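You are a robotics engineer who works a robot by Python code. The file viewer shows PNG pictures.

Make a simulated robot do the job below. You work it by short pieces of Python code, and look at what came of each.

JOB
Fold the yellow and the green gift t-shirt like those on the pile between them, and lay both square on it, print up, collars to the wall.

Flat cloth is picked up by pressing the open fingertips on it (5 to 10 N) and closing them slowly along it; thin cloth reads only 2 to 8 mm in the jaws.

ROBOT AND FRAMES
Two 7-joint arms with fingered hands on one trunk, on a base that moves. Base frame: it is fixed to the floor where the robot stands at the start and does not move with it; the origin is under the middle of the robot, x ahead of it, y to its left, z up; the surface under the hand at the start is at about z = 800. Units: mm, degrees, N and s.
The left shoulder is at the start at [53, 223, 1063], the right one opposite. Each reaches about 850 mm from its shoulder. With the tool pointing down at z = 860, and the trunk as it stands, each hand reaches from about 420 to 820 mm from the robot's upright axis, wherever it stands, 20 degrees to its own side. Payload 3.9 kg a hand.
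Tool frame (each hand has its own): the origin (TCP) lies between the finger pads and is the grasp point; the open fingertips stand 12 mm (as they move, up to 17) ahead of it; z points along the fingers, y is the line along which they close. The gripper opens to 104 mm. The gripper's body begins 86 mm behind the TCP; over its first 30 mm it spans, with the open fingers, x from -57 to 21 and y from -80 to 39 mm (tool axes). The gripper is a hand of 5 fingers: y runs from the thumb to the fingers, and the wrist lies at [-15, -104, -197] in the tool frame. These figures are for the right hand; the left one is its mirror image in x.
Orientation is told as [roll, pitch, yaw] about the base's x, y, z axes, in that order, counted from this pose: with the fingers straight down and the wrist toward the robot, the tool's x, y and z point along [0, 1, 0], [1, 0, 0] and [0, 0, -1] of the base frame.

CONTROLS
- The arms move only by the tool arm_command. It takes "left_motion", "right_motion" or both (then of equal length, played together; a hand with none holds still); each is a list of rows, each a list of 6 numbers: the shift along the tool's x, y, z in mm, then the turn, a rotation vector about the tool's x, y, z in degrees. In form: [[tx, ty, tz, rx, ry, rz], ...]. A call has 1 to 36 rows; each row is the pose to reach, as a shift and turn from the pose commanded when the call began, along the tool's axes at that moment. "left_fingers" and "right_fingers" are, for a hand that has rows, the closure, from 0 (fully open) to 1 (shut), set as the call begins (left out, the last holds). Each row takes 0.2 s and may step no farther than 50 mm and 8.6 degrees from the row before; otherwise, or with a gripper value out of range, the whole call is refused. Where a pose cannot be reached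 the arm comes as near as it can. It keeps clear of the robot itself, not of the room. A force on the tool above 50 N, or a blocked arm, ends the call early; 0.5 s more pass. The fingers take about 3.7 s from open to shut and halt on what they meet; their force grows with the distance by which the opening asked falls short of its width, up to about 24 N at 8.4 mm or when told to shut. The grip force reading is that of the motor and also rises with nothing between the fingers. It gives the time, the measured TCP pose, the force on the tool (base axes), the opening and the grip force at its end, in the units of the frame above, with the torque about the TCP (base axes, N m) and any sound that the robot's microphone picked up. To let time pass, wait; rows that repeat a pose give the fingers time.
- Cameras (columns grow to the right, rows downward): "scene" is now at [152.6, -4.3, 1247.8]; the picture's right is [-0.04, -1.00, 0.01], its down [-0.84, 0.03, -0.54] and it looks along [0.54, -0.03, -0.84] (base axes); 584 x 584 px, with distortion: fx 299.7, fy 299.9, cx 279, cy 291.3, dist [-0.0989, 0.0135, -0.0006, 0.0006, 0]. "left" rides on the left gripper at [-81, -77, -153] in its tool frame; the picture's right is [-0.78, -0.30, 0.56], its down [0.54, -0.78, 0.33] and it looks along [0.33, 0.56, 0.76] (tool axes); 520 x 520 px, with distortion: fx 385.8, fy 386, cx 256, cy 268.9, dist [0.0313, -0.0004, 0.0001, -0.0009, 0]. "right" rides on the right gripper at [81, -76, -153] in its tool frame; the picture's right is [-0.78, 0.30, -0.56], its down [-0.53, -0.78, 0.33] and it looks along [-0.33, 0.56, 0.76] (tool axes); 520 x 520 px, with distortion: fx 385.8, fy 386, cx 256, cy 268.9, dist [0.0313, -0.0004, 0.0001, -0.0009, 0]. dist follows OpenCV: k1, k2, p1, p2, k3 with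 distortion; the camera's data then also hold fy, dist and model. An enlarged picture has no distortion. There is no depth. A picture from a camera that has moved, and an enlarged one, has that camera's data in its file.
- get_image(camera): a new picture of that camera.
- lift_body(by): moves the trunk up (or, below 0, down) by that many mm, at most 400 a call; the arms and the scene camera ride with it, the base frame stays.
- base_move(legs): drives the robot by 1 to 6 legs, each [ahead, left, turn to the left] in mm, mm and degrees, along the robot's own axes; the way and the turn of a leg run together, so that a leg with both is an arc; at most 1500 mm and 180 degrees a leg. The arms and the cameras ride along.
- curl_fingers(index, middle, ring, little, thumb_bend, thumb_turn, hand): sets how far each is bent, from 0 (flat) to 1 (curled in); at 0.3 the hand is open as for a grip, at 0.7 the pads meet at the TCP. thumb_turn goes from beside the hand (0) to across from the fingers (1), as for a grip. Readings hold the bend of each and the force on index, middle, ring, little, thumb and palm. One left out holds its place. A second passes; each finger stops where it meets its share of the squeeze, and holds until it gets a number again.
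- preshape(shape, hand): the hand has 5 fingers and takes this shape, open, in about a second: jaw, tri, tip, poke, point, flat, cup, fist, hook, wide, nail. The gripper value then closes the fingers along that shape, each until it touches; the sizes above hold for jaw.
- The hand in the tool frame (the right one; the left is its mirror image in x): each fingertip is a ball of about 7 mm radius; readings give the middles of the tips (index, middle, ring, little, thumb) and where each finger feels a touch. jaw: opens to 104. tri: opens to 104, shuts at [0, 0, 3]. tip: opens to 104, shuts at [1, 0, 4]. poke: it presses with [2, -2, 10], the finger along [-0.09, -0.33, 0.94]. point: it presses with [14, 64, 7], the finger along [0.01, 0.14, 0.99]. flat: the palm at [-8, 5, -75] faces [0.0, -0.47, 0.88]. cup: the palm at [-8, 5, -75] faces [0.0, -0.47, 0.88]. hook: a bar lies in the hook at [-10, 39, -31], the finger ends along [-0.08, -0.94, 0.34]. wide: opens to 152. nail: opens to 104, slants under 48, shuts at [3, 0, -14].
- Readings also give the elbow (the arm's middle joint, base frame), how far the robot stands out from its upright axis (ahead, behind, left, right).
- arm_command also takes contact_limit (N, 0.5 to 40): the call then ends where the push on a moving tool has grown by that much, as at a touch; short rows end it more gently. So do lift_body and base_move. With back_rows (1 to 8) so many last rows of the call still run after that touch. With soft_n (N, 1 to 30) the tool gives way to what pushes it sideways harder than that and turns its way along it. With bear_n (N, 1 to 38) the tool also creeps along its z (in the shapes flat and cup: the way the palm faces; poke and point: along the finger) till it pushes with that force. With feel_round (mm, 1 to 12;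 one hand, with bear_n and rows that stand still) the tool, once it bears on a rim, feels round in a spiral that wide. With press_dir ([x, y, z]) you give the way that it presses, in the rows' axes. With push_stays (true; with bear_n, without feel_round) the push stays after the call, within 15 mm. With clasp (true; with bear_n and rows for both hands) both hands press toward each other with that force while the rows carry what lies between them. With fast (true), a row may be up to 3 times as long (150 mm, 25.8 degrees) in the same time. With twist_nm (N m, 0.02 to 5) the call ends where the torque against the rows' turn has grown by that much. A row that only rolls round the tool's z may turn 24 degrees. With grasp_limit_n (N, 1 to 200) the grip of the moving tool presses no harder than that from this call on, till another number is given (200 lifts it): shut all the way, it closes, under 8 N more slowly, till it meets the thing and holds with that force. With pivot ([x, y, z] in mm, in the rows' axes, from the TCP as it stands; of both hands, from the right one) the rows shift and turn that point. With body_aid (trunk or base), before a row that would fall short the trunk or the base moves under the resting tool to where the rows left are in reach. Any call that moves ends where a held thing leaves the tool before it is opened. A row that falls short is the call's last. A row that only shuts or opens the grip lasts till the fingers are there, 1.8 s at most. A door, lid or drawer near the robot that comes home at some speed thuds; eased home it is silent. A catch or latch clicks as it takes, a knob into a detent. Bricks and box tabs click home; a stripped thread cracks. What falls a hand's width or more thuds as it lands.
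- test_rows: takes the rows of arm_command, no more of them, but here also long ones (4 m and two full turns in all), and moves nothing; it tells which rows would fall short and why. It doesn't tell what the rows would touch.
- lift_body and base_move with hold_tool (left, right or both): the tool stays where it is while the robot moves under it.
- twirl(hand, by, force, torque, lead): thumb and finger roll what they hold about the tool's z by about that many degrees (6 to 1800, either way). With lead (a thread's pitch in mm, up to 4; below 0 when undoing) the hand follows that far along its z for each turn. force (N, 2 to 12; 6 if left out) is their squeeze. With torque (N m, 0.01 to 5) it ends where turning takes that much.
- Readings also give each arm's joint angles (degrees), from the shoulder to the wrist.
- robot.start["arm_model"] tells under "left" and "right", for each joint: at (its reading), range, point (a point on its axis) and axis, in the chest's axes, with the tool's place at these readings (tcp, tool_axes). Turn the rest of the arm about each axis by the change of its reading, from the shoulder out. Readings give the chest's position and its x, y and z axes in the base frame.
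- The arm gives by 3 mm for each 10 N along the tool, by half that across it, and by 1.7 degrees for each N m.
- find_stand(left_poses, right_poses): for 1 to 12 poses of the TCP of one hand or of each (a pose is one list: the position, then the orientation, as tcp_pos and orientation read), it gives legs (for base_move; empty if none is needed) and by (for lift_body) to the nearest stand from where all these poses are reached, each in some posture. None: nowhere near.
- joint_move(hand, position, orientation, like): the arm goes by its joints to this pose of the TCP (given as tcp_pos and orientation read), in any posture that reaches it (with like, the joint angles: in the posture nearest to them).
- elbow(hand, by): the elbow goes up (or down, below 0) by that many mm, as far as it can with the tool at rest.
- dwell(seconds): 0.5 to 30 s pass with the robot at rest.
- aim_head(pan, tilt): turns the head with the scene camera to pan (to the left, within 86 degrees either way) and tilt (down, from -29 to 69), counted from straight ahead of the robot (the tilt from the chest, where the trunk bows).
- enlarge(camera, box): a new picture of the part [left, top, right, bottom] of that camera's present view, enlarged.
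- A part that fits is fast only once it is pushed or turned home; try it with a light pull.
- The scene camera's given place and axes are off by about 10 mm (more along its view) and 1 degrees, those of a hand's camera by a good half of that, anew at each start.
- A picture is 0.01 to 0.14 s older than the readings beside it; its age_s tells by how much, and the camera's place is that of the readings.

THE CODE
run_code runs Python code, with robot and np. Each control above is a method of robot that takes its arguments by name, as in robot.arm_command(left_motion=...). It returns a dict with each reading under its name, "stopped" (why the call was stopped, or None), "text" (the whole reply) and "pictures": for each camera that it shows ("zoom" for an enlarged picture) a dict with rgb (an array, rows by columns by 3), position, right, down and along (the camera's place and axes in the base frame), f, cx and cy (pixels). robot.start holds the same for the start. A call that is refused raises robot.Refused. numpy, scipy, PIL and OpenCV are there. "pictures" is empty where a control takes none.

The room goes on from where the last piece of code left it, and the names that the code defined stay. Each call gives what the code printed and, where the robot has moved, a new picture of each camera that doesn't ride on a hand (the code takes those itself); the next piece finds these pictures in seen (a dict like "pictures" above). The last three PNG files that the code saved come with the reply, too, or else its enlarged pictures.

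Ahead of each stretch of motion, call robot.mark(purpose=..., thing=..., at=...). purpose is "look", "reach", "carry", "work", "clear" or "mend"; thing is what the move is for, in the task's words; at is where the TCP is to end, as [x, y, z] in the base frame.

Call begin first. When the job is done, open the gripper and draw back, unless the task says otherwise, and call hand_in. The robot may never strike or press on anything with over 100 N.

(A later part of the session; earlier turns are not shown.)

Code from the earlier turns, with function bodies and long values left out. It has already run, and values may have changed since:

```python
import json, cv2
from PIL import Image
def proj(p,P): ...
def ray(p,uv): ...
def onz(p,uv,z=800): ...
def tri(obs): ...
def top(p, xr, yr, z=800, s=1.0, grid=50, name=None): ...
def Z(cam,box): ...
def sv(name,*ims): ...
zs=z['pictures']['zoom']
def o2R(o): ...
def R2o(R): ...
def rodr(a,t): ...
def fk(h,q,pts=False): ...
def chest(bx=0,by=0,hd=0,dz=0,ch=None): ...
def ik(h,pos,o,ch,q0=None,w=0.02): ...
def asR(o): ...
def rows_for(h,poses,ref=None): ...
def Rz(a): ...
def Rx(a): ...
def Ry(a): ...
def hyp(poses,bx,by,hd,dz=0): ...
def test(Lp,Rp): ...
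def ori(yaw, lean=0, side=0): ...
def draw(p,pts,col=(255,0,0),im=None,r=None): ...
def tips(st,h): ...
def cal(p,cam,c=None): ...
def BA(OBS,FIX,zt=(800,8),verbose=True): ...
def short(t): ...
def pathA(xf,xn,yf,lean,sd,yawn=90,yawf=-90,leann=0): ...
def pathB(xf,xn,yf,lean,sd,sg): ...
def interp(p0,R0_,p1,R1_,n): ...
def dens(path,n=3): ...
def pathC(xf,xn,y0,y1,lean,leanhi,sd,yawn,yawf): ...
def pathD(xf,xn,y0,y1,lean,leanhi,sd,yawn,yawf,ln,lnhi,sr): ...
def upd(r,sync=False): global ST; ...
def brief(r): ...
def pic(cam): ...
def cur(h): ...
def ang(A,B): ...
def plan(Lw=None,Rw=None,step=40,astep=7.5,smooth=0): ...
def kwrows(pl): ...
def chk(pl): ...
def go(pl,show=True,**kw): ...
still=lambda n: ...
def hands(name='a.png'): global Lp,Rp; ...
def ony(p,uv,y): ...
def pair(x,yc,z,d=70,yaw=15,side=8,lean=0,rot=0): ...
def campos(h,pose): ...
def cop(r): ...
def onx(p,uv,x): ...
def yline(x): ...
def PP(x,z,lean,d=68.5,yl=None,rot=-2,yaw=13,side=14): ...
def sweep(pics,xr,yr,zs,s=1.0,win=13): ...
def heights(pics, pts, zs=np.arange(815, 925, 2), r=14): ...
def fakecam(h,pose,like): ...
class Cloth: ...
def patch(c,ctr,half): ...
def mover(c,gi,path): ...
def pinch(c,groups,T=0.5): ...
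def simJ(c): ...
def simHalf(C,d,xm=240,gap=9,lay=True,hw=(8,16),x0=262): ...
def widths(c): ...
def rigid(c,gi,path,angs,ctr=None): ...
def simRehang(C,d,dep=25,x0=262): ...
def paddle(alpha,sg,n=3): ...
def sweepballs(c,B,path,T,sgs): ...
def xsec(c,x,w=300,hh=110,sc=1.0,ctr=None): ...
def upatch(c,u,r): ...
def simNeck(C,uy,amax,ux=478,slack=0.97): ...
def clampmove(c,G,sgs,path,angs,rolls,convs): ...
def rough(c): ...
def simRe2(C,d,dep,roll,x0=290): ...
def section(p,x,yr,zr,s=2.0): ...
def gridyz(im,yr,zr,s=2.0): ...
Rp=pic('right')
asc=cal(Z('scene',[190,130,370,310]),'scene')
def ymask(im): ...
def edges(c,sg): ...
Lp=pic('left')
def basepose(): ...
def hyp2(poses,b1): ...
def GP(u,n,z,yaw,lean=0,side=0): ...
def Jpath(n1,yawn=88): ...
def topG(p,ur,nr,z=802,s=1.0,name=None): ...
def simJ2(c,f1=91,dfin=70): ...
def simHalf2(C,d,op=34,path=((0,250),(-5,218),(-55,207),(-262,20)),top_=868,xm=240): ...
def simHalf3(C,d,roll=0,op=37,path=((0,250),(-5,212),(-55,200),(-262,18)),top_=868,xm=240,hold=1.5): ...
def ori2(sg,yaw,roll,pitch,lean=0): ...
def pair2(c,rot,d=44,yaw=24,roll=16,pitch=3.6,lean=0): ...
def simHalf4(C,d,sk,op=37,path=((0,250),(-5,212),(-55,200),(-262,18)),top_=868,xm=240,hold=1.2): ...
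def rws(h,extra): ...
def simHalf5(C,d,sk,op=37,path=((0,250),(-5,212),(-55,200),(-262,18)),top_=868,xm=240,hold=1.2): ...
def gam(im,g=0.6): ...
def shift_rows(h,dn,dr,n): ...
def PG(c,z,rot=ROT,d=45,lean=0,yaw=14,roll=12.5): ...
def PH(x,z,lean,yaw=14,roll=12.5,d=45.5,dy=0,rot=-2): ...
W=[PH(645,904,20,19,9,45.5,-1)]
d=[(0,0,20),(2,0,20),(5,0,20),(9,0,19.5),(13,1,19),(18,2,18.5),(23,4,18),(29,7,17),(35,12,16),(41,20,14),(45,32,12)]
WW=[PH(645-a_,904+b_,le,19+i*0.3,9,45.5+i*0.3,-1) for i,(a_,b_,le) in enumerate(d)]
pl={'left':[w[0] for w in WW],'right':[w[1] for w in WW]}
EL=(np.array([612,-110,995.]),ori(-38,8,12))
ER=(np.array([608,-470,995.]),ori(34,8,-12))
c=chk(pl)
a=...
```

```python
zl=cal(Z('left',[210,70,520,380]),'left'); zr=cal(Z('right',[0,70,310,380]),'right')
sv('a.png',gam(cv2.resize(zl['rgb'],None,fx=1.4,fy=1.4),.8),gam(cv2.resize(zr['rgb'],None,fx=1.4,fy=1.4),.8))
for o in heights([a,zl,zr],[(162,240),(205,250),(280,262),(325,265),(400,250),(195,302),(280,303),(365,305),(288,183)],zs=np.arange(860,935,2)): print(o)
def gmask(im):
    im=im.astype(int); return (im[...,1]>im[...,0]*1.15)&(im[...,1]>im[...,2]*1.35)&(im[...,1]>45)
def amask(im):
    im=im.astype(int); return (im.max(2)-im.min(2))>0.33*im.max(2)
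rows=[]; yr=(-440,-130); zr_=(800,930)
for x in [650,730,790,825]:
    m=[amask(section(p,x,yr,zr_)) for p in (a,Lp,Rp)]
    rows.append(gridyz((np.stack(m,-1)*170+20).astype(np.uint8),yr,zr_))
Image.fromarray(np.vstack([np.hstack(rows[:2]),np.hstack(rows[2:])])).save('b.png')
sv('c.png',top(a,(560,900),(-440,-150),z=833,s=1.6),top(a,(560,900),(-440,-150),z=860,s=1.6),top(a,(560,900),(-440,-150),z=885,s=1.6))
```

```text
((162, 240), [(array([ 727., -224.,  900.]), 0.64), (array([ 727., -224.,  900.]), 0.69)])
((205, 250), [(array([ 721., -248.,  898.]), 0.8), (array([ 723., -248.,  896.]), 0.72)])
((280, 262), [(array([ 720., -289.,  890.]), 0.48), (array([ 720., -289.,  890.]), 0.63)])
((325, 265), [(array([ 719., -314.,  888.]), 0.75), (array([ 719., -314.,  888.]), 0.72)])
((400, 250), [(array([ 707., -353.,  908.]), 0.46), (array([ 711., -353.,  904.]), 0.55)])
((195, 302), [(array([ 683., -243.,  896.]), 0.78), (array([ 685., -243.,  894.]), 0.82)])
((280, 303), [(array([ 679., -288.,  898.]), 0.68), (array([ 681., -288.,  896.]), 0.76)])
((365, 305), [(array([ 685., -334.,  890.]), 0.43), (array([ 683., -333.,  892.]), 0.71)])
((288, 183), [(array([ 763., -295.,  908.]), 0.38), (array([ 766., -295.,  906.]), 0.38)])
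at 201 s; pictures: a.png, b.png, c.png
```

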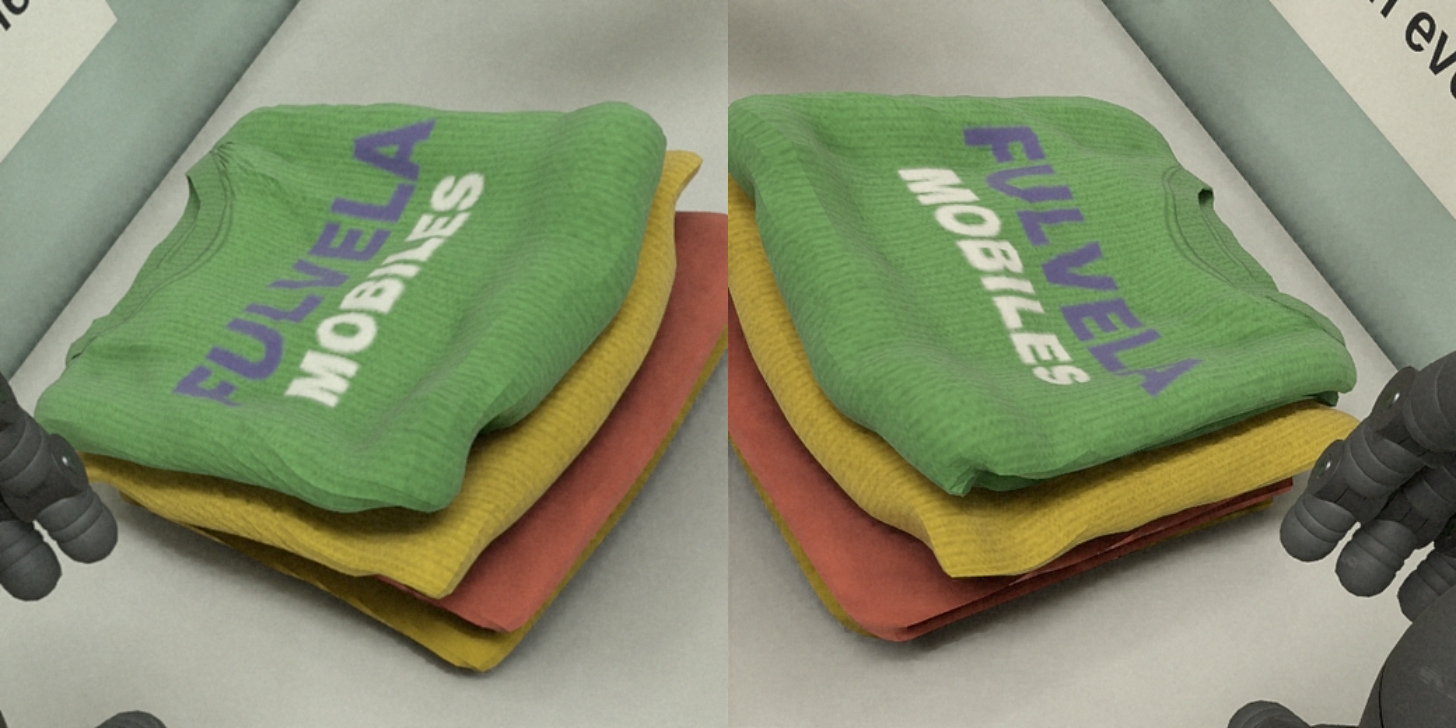

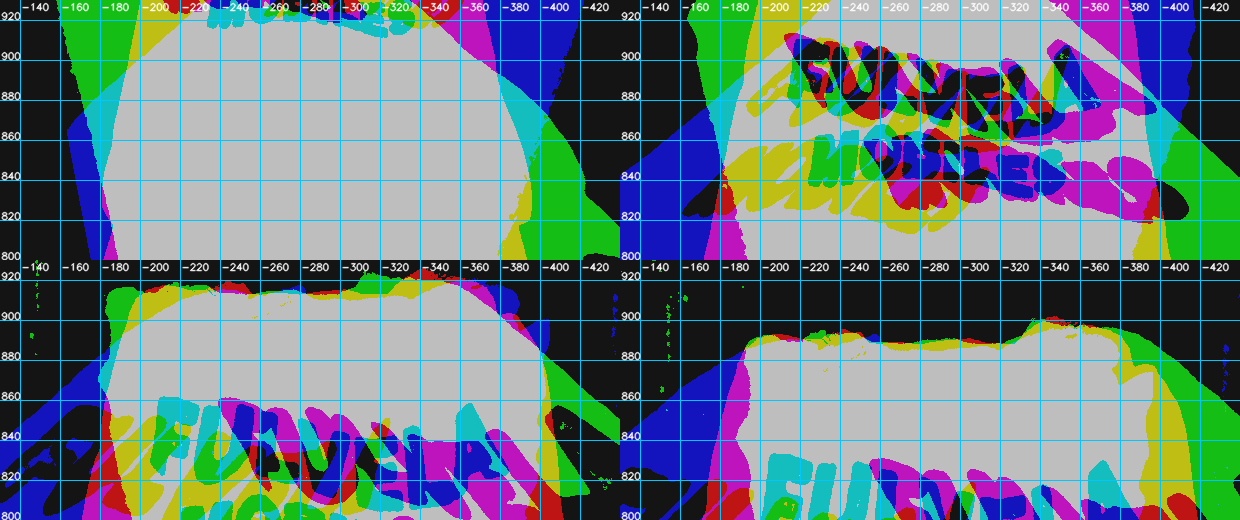

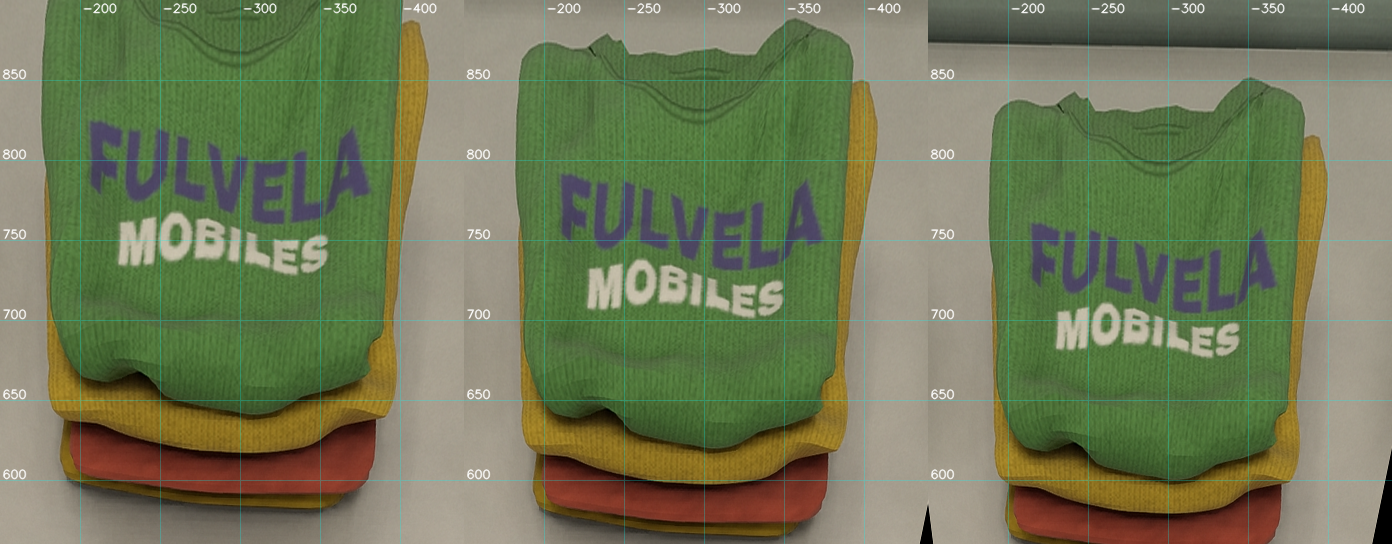

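```python
robot.mark(purpose='clear',thing='both folded t-shirts on the pile',at=[580,-50,1045])
pl=plan([([585,-50,1045],ori(-25,5,6))],[([575,-520,1045],ori(22,5,-6))],step=9,astep=3); print(len(pl['left']),chk(pl))
r=go(pl,left_fingers=0,right_fingers=0)
af=cal(Z('scene',[195,125,375,305]),'scene')
sv('a.png',top(cal(zs,'scene'),(560,700),(-440,-150),z=815,s=2),top(asc,(560,700),(-440,-150),z=815,s=2),top(af,(560,700),(-440,-150),z=815,s=2))
hands('b.png'); sv('c.png',gam(af['rgb'],.85))
```

```text
10 every row is in reach
t 203.3 stopped None
  left [584.6, -50.0, 1045.3] [-3.0, -6.9, -24.5] F [0.0, 0.0, 0.4] w 103.7 g 0.0 ff [0.0, 0.1, 0.1, 0.1, 0.1, 0.0]
     q [90.3, 69.7, -43.1, 127.3, 88.9, -85.0, 35.2] el [356.0, 247.0, 1061.0]
  right [574.5, -519.3, 1045.1] [3.9, -6.8, 21.5] F [-0.1, -0.2, 0.1] w 95.8 g 0.0 ff [0.1, 0.0, 0.1, 0.0, 0.1, 0.0]
     q [84.5, 66.4, -36.3, 126.1, -92.3, 87.9, -145.7] el [337.0, -797.0, 1046.0]
  base [158.9, -272.9, -1.7] chest [173.7, -273.2, 1069.6] ["left joints allow a turn about the tool's z of: [190.0, -160.0]", "right joints allow a turn about the tool's z of: [310.0, -20.0]"]
at 205 s; pictures: scene, a.png, b.png, c.png
```

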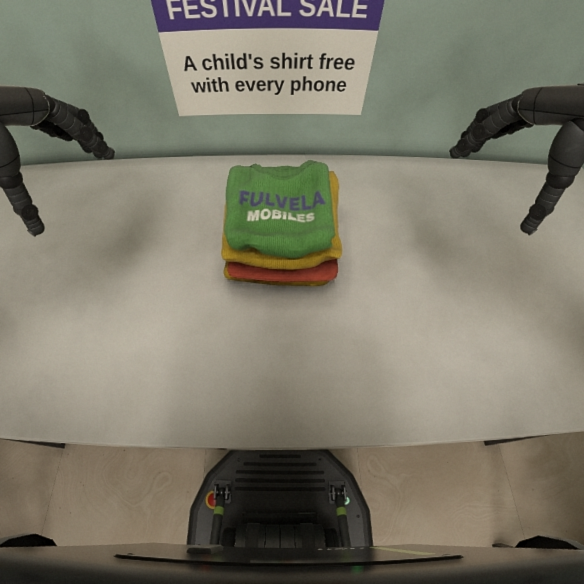

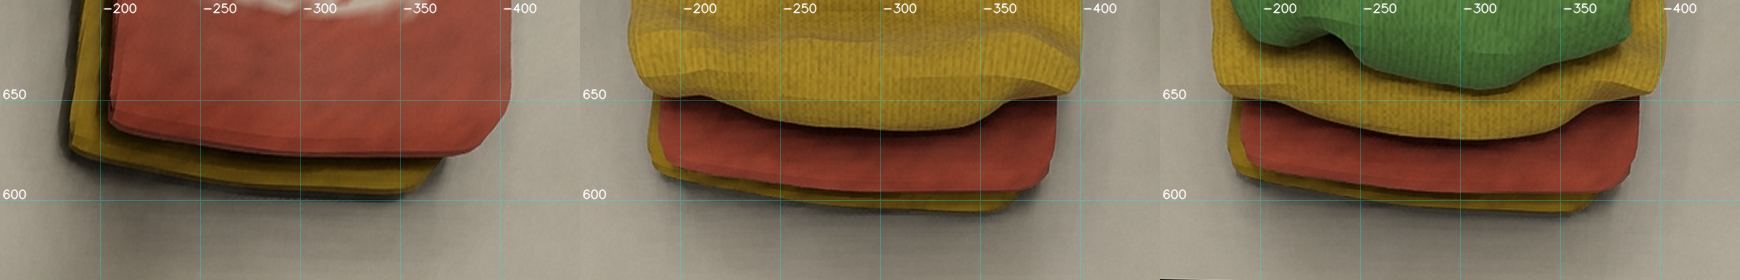

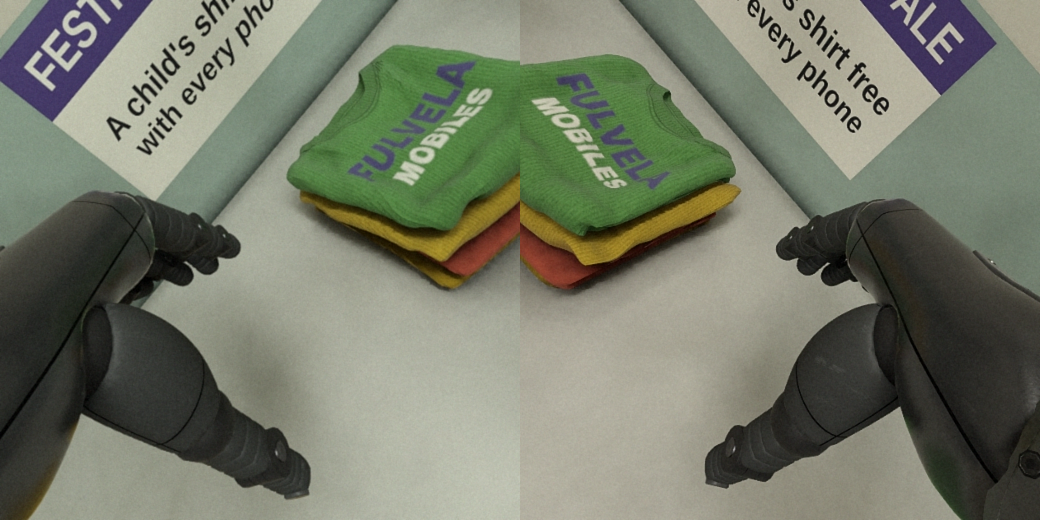

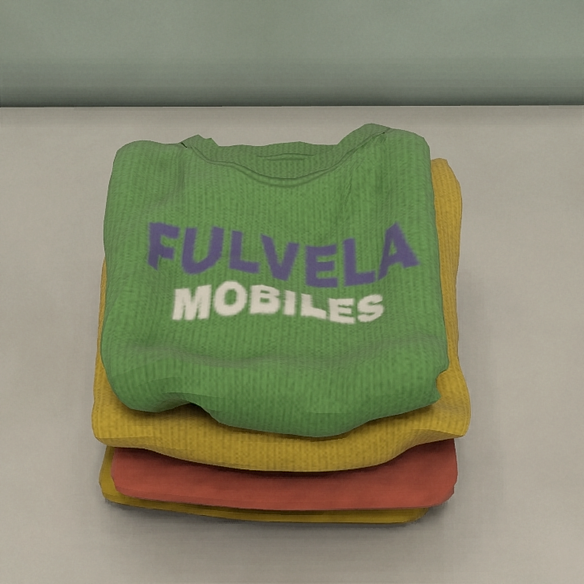

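Request:
hand_in()

```text
Handed in.
```

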